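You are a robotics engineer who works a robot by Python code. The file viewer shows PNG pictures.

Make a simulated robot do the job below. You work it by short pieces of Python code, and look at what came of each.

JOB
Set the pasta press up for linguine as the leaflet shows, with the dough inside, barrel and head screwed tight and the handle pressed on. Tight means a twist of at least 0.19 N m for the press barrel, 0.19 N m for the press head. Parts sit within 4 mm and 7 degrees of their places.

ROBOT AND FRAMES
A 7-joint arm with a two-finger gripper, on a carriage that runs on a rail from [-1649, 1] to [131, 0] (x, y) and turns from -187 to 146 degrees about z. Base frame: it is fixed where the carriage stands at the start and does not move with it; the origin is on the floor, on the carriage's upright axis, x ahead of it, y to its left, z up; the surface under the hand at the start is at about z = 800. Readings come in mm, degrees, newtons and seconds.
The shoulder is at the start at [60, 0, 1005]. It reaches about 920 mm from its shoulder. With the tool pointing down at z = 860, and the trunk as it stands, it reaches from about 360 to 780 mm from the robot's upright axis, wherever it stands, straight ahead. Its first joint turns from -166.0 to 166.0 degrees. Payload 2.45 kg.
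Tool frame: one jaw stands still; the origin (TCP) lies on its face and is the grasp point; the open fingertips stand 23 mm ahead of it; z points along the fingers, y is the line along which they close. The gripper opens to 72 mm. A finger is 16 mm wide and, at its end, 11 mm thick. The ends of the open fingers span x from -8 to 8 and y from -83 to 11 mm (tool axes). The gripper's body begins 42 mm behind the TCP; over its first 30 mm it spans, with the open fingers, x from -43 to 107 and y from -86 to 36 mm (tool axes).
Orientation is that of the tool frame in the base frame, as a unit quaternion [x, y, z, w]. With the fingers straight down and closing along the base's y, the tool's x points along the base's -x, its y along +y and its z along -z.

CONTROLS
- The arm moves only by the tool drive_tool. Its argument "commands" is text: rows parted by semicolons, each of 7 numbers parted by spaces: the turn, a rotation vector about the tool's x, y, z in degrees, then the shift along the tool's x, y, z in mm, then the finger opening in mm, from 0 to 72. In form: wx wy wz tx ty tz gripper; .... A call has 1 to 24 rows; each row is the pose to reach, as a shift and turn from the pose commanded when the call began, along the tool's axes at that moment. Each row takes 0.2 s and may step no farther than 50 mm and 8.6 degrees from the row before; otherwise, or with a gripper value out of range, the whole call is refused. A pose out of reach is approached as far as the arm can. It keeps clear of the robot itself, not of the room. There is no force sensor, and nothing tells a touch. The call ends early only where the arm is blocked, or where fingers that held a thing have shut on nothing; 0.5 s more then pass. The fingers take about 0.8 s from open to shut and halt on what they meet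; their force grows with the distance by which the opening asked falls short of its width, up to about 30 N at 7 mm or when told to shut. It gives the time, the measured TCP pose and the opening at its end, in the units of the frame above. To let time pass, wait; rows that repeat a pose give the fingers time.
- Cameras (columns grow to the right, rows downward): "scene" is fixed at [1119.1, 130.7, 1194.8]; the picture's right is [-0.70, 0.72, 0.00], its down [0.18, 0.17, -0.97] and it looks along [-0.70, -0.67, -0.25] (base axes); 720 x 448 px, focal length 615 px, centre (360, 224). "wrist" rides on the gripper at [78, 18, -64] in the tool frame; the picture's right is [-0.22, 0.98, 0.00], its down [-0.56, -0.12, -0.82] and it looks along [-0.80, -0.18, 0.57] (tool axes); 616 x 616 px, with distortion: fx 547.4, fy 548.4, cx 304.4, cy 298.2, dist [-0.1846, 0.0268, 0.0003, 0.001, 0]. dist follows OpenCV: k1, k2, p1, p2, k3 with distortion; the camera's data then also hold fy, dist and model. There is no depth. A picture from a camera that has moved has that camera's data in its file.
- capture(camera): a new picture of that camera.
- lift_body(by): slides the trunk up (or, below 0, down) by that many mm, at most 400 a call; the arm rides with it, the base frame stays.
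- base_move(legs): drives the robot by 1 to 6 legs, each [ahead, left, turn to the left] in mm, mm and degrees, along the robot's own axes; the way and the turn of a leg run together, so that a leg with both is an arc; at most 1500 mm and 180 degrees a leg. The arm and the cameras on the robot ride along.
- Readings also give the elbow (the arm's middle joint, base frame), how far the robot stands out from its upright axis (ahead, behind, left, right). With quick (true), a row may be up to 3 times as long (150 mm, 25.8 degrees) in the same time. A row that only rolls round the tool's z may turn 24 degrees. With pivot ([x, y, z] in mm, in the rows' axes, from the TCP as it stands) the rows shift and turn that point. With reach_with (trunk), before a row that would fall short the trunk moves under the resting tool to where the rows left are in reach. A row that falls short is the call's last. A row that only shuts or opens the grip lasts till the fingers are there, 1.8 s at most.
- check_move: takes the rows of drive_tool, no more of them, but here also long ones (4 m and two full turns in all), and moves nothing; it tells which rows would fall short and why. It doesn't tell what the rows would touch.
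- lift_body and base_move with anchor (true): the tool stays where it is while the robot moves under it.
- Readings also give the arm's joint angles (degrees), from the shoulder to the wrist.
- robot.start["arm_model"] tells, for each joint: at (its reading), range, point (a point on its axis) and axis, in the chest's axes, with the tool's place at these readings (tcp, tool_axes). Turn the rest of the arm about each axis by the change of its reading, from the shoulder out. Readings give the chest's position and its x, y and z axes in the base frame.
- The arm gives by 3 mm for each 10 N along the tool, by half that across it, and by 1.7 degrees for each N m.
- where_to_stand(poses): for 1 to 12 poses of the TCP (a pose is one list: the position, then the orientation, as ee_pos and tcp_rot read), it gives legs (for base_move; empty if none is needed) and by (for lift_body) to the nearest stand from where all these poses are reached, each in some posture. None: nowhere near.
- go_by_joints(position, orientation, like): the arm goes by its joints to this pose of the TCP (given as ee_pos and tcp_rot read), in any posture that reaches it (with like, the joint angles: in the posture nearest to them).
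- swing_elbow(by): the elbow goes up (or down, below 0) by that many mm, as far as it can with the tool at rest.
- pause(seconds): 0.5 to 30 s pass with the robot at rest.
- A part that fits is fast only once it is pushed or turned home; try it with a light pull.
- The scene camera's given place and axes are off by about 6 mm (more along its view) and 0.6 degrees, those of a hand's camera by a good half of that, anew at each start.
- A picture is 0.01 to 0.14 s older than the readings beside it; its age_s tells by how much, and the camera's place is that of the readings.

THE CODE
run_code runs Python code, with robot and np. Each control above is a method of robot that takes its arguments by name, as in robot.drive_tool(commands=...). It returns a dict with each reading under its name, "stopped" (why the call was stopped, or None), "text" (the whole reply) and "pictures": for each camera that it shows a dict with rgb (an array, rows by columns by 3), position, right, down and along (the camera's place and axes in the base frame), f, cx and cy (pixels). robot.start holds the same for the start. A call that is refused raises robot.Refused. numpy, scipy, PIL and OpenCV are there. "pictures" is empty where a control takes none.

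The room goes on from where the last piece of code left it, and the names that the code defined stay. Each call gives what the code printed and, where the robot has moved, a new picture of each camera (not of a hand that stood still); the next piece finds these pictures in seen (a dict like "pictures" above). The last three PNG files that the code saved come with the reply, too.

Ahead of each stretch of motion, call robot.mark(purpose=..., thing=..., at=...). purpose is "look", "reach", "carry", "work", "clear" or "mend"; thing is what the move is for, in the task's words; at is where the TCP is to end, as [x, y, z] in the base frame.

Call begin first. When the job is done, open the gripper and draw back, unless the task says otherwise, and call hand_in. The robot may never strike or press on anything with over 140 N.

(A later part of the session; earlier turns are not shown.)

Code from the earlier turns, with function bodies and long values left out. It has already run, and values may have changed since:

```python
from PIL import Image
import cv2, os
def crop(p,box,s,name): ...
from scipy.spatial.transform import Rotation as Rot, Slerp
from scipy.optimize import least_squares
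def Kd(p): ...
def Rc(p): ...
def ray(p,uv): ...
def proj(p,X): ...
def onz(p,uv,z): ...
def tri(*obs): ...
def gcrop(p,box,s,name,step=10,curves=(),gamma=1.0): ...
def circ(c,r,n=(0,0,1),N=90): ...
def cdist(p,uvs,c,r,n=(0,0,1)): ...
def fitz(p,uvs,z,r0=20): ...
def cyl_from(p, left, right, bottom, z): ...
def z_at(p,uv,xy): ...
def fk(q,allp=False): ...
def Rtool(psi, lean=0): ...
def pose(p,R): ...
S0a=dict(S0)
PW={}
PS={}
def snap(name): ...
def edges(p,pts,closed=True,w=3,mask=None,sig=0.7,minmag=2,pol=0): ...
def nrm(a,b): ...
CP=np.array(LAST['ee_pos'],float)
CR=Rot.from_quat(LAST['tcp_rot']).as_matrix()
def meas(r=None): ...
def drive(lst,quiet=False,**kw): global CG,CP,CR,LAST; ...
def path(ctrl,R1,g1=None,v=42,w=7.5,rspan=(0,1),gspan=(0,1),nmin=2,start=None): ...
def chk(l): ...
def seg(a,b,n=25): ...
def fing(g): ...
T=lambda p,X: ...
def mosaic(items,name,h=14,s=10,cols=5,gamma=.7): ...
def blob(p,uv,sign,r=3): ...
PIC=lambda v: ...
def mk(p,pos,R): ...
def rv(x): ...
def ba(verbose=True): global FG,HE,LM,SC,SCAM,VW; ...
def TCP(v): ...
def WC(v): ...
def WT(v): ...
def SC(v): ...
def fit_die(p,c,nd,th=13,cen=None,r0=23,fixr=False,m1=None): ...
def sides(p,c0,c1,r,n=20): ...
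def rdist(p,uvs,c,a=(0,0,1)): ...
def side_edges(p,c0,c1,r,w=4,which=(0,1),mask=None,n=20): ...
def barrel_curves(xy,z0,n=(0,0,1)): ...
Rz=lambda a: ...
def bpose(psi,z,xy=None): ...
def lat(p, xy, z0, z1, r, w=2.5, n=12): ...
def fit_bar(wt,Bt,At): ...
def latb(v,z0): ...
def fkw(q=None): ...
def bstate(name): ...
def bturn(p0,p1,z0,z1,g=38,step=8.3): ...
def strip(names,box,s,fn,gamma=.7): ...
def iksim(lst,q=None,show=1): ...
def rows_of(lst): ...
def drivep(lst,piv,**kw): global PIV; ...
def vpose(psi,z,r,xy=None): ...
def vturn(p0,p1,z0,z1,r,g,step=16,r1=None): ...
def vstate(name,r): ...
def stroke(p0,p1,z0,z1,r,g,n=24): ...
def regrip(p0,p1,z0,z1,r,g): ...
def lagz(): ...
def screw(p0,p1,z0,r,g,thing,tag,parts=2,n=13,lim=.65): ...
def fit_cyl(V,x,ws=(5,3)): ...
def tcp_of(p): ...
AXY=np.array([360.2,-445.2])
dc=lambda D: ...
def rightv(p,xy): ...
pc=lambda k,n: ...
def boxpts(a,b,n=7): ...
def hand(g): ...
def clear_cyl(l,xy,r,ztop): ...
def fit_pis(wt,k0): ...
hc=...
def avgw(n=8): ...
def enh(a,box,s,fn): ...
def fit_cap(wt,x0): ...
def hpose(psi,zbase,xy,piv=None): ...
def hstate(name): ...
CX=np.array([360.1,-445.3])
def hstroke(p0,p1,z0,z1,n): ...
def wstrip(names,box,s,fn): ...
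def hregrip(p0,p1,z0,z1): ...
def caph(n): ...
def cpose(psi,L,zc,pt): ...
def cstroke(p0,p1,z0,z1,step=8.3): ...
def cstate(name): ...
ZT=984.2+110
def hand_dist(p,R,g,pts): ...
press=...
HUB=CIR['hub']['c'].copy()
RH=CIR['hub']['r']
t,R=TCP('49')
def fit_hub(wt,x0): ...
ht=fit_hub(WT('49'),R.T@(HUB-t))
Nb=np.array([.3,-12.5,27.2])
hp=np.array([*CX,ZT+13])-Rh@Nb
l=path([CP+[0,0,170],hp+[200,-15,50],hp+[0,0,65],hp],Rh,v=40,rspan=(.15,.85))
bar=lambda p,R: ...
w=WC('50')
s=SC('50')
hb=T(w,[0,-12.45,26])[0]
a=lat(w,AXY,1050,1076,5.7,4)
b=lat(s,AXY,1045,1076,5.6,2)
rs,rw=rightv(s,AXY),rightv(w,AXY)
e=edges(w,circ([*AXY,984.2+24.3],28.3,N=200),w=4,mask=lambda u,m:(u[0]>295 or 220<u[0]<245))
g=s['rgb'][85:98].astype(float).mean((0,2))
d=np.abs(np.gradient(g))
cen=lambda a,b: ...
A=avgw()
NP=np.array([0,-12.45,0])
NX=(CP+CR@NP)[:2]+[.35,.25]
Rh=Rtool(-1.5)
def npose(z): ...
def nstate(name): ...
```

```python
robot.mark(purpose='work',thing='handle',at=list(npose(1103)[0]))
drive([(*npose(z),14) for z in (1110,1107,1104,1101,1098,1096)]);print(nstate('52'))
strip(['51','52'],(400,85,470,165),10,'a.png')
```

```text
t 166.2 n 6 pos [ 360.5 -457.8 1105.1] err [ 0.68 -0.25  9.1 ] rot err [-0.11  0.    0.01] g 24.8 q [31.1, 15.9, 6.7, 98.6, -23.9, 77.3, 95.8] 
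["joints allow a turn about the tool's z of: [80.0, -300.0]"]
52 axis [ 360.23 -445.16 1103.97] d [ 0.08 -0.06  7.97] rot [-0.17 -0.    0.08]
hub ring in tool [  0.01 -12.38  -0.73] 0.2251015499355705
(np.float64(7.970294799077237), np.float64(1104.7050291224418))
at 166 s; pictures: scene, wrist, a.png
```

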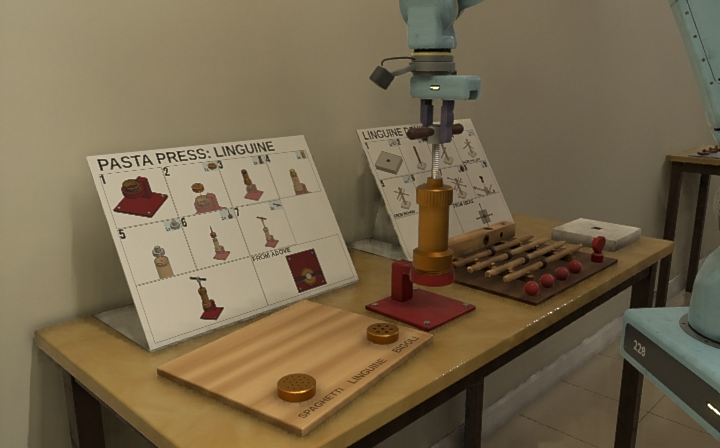

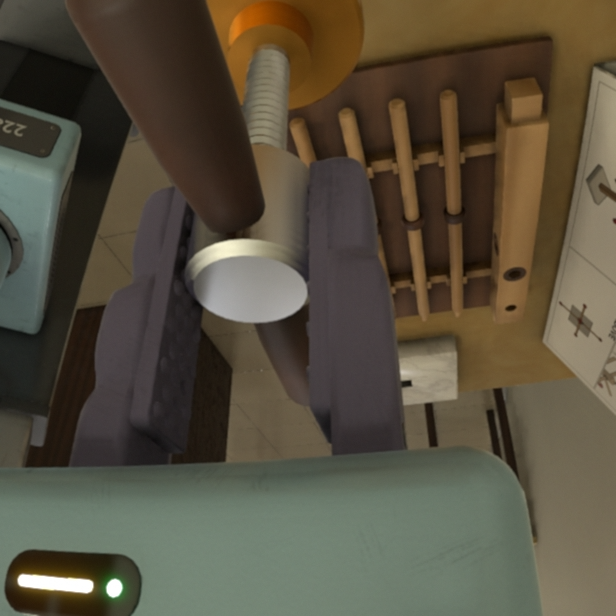

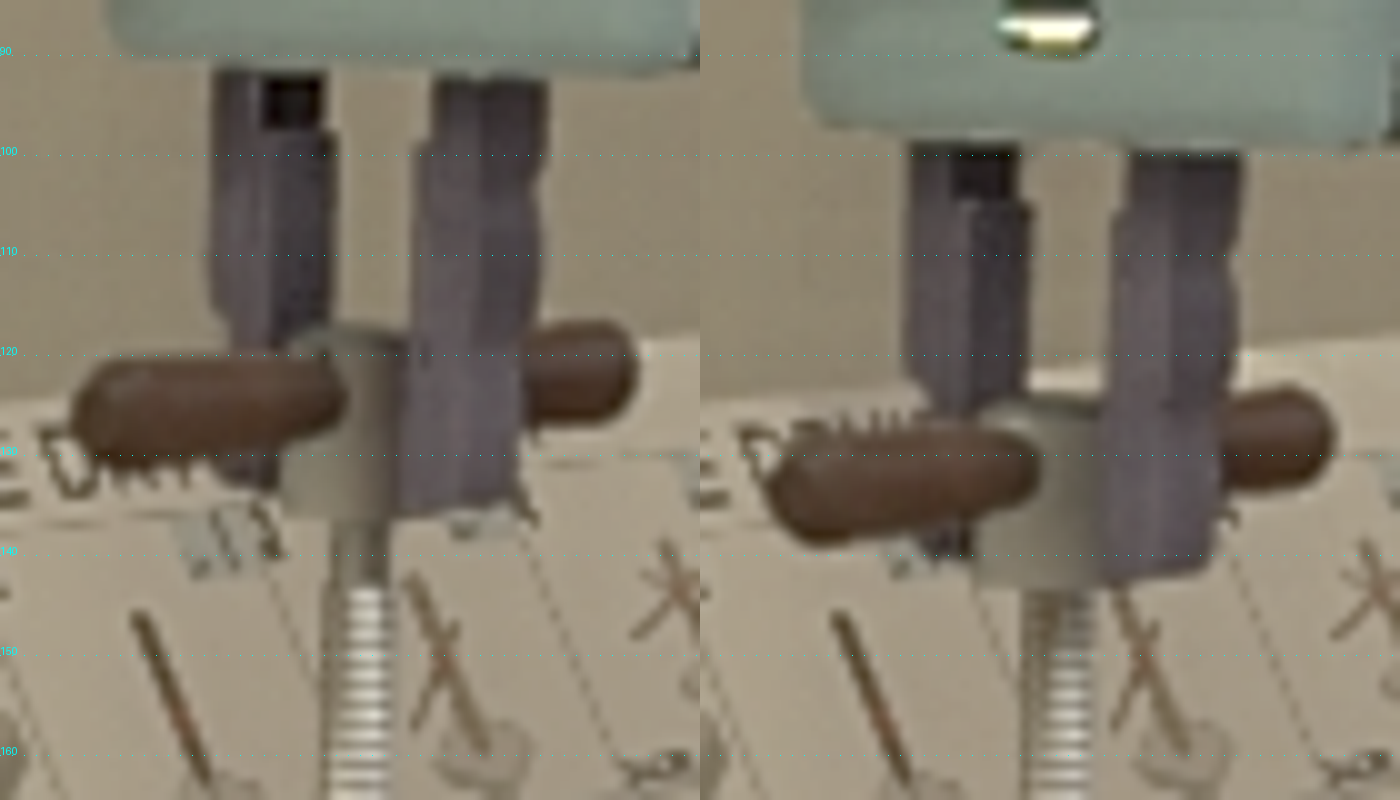

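```python
drive([(*npose(z),14) for z in (1100,1103,1104.6,1104.6)]);print(nstate('53'))
def shift(a,b,box):
    f=lambda p:cv2.cvtColor(p['rgb'][box[1]:box[3],box[0]:box[2]],cv2.COLOR_RGB2GRAY).astype(np.float32)
    M=np.eye(2,3,dtype=np.float32);_,M=cv2.findTransformECC(f(a),f(b),M,cv2.MOTION_TRANSLATION,(3,200,1e-6),None,3);return M[:,2]
print('scene handle shift px',shift(PS['52'],PS['53'],(402,118,468,146)),'hand',shift(PS['52'],PS['53'],(405,60,490,110)),'wrist cap shift px',shift(PW['52'],PW['53'],(240,5,370,110)))
strip(['52','53'],(400,85,470,165),10,'a.png')
```

```text
t 167.1 n 4 pos [ 360.5 -457.8 1105.2] err [ 0.68 -0.25  0.6 ] rot err [-0.11  0.    0.01] g 24.8 q [31.0, 15.8, 6.6, 98.6, -23.9, 77.4, 95.7] 
["joints allow a turn about the tool's z of: [80.0, -290.0]"]
53 axis [ 360.24 -444.95 1104.39] d [ 0.09  0.15 -0.21] rot [-0.15  0.01  0.08]
hub ring in tool [ -0.32 -12.56  -0.41] 0.22798179291382725
(np.float64(-0.20975705846421988), np.float64(1104.8007068240993))
scene handle shift px [-0.05 -0.05] hand [-0.02 -0.01] wrist cap shift px [0.08 0.05]
at 167 s; pictures: scene, wrist, a.png
```

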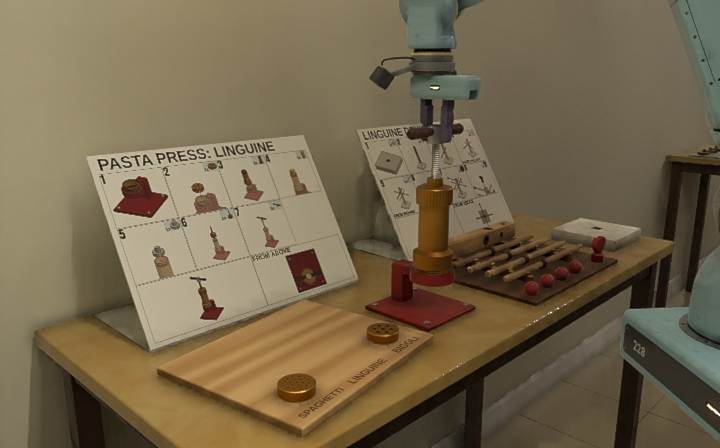

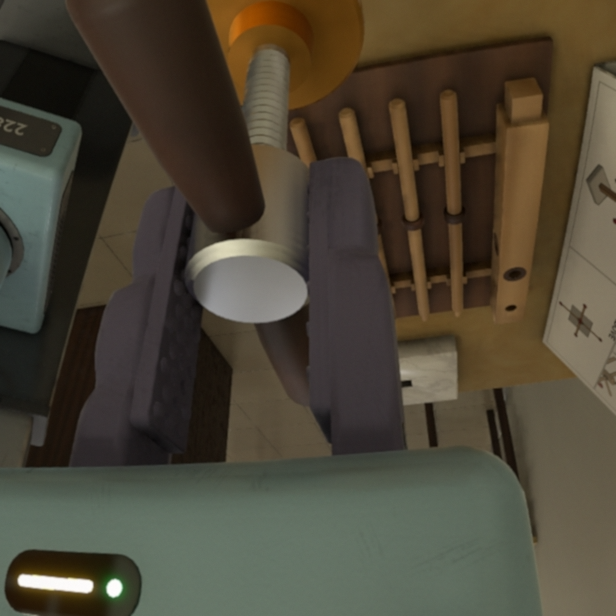

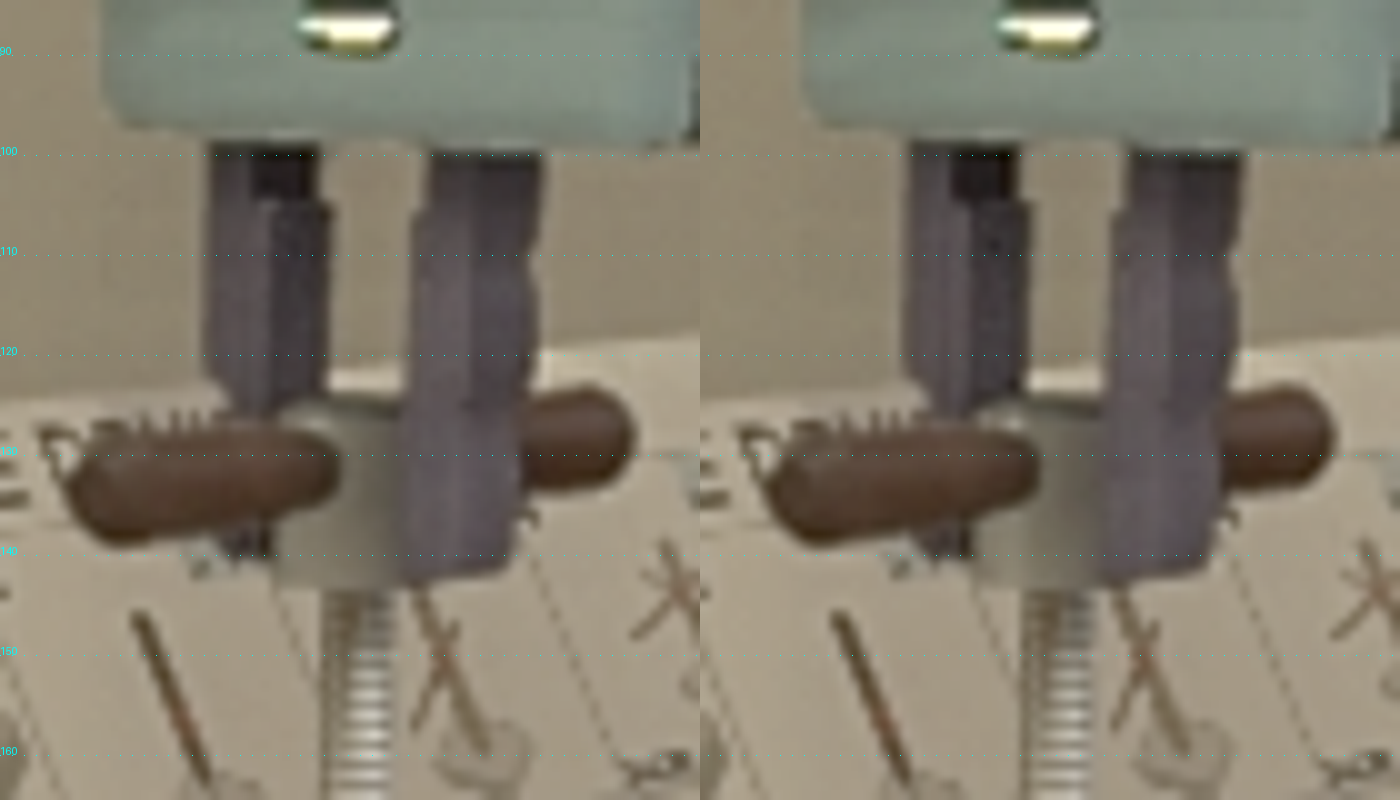

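```python
drive([(*npose(z),14) for z in (1105.9,)]);print(nstate('54'))
print('scene handle shift px',shift(PS['52'],PS['54'],(402,118,468,146)),'hand',shift(PS['52'],PS['54'],(405,60,490,110)),'wrist cap shift px',shift(PW['52'],PW['54'],(240,5,370,110)))
```

```text
t 167.4 n 1 pos [ 360.5 -457.8 1105.2] err [ 0.68 -0.25 -0.7 ] rot err [-0.11  0.    0.01] g 24.8 q [31.0, 15.8, 6.6, 98.6, -23.9, 77.4, 95.7] 
["joints allow a turn about the tool's z of: [80.0, -290.0]"]
54 axis [ 360.24 -444.94 1104.4 ] d [ 0.09  0.16 -1.5 ] rot [-0.14  0.01  0.08]
hub ring in tool [ -0.24 -12.51  -0.49] 0.22192572967205146
(np.float64(-1.5048105732175827), np.float64(1104.8876478542334))
scene handle shift px [-0.05 -0.05] hand [-0.04 -0.  ] wrist cap shift px [0.08 0.05]
at 167 s; pictures: scene, wrist
```

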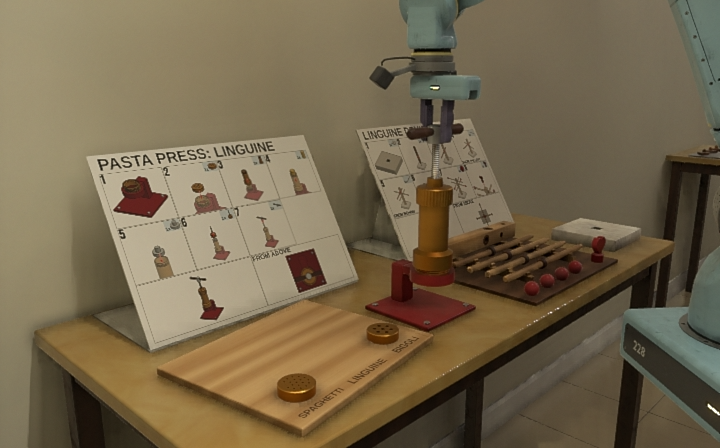

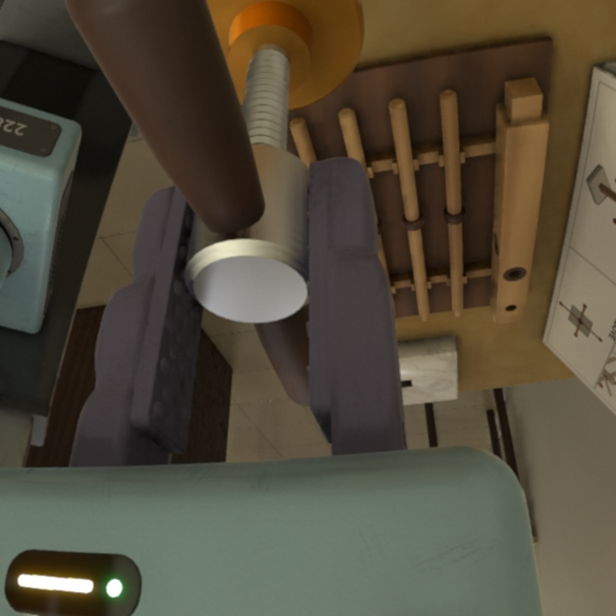

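```python
yh=Rh[:,1];p0=CP.copy();end=p0+yh*12+[35,0,115]
robot.mark(purpose='clear',thing='handle',at=list(end))
l=[(p0,Rh,36),(p0+yh*6+[0,0,3],Rh,48),(p0+yh*10+[0,0,18],Rh,56),(p0+yh*12+[3,0,45],Rh,64),(p0+yh*12+[14,0,78],Rh,72),(p0+yh*12+[28,0,104],Rh,72),(end,Rh,72)]
drive(l);snap('55')
s=SC('55');w=WC('55')
print('handle shift',shift(PS['52'],PS['55'],(402,122,420,142)),'barrel shift',shift(PS['21'],PS['55'],(410,225,455,272)),'head shift',shift(PS['48'],PS['55'],(412,150,456,212)))
gcrop(s,(360,105,500,335),5,'a.png',step=0,gamma=.8)
gcrop(w,(150,0,450,260),4,'b.png',step=0,gamma=.8,curves=[seg([AXY[0]-64,AXY[1],1096],[AXY[0]+64,AXY[1],1096],40)])
d=np.abs(PS['55']['rgb'].astype(float)-S0a['rgb']).max(2);Image.fromarray(np.clip(d*4,0,255).astype(np.uint8)).resize((1440,896)).save('c.png')
```

```text
t 169.9 n 7 pos [ 394.5 -468.3 1222.2] err [-0.01  1.24  1.3 ] rot err [ 0.   0.  -0.1] g 71.7 q [26.9, 17.5, 6.2, 75.2, -35.4, 105.8, 86.8] 
["joints allow a turn about the tool's z of: [90.0, -270.0]"]
handle shift [-0.06  0.  ] barrel shift [ 0.03 -0.05] head shift [-0.06  0.01]
at 170 s; pictures: scene, wrist, a.png, b.png, c.png
```

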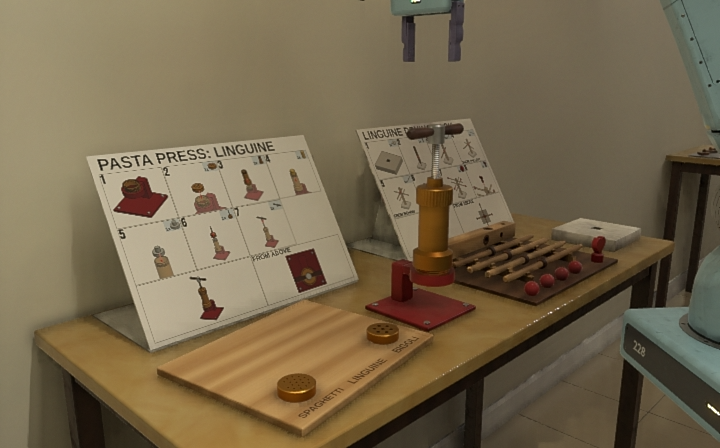

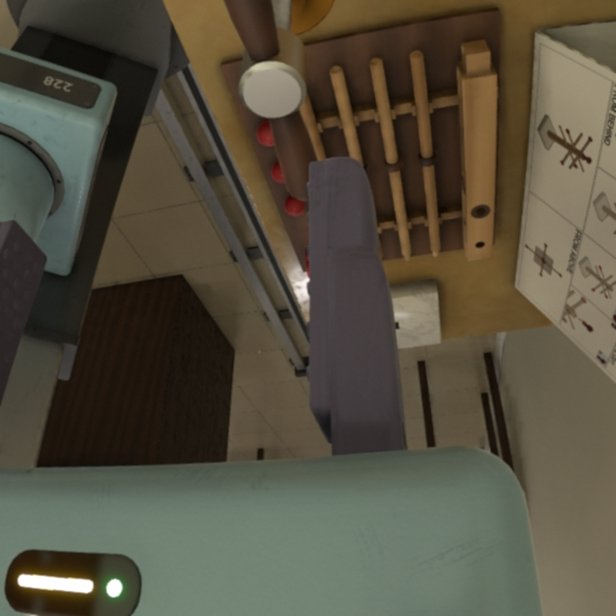

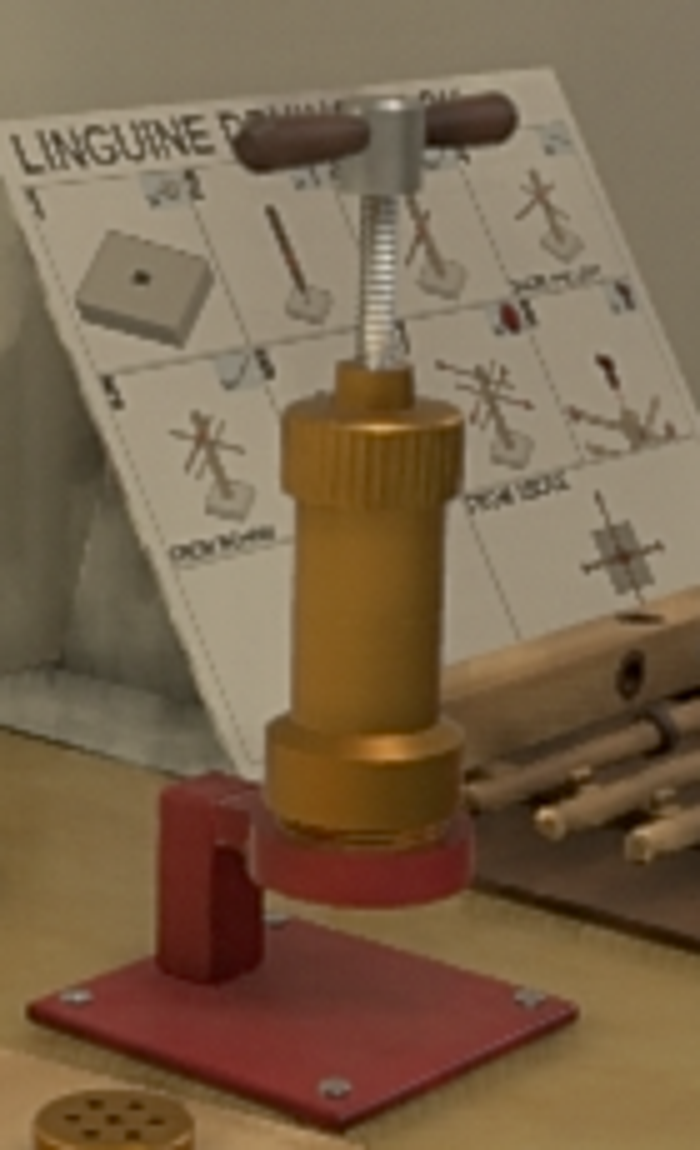

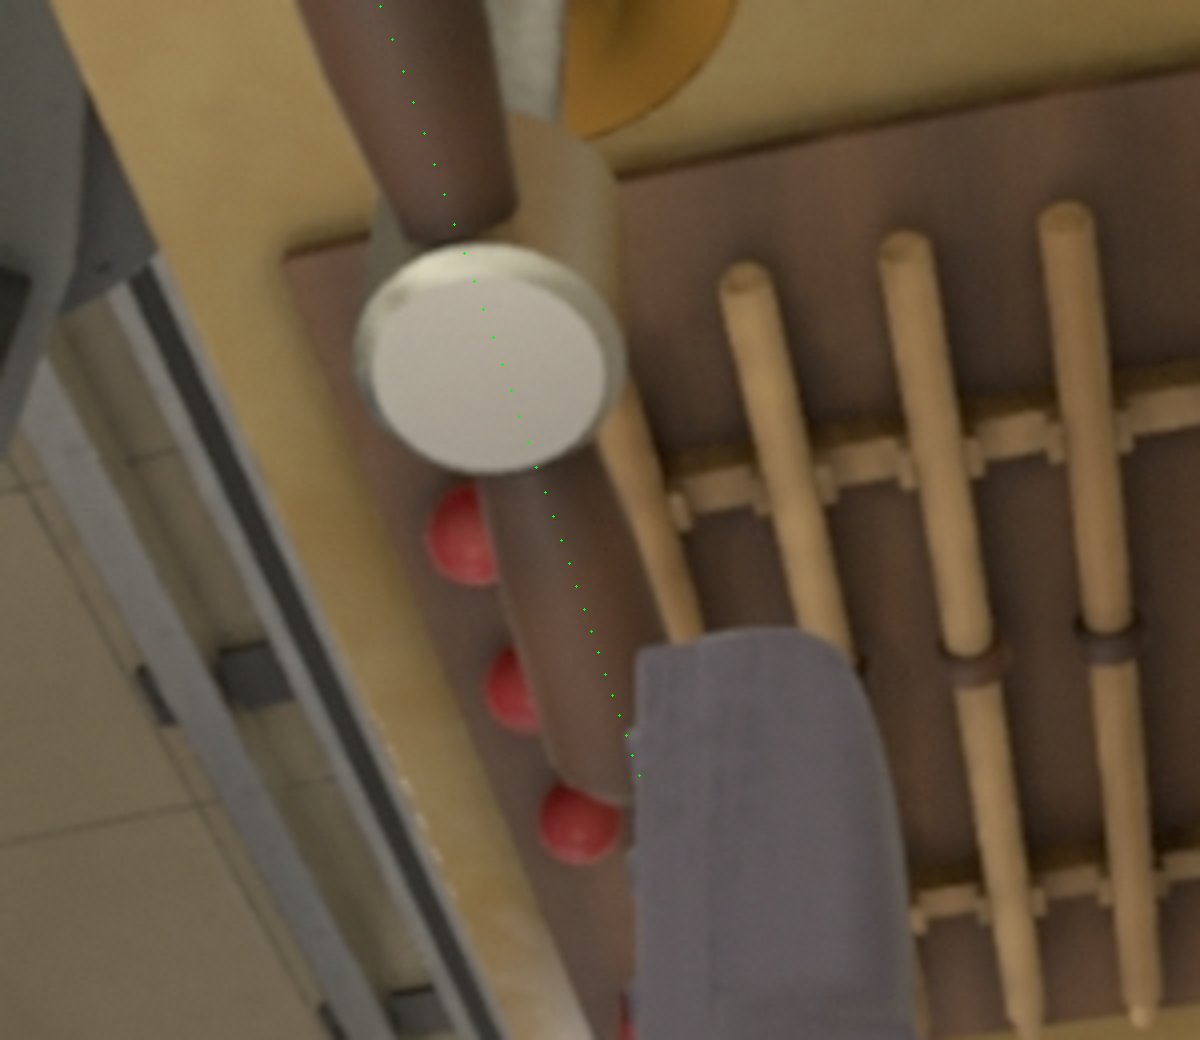

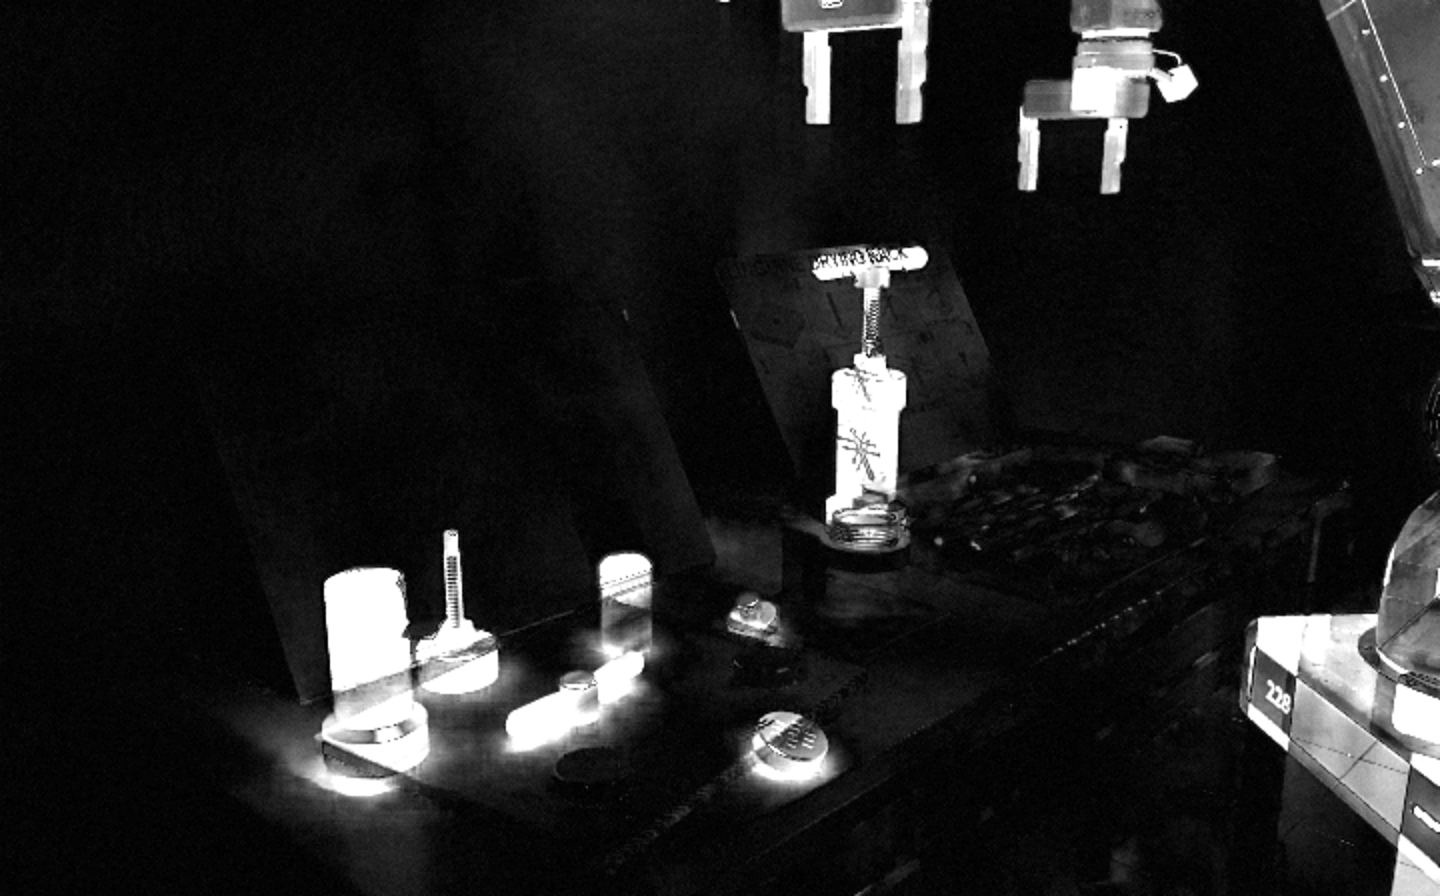

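Request:
hand_in()

```text
Handed in.
```

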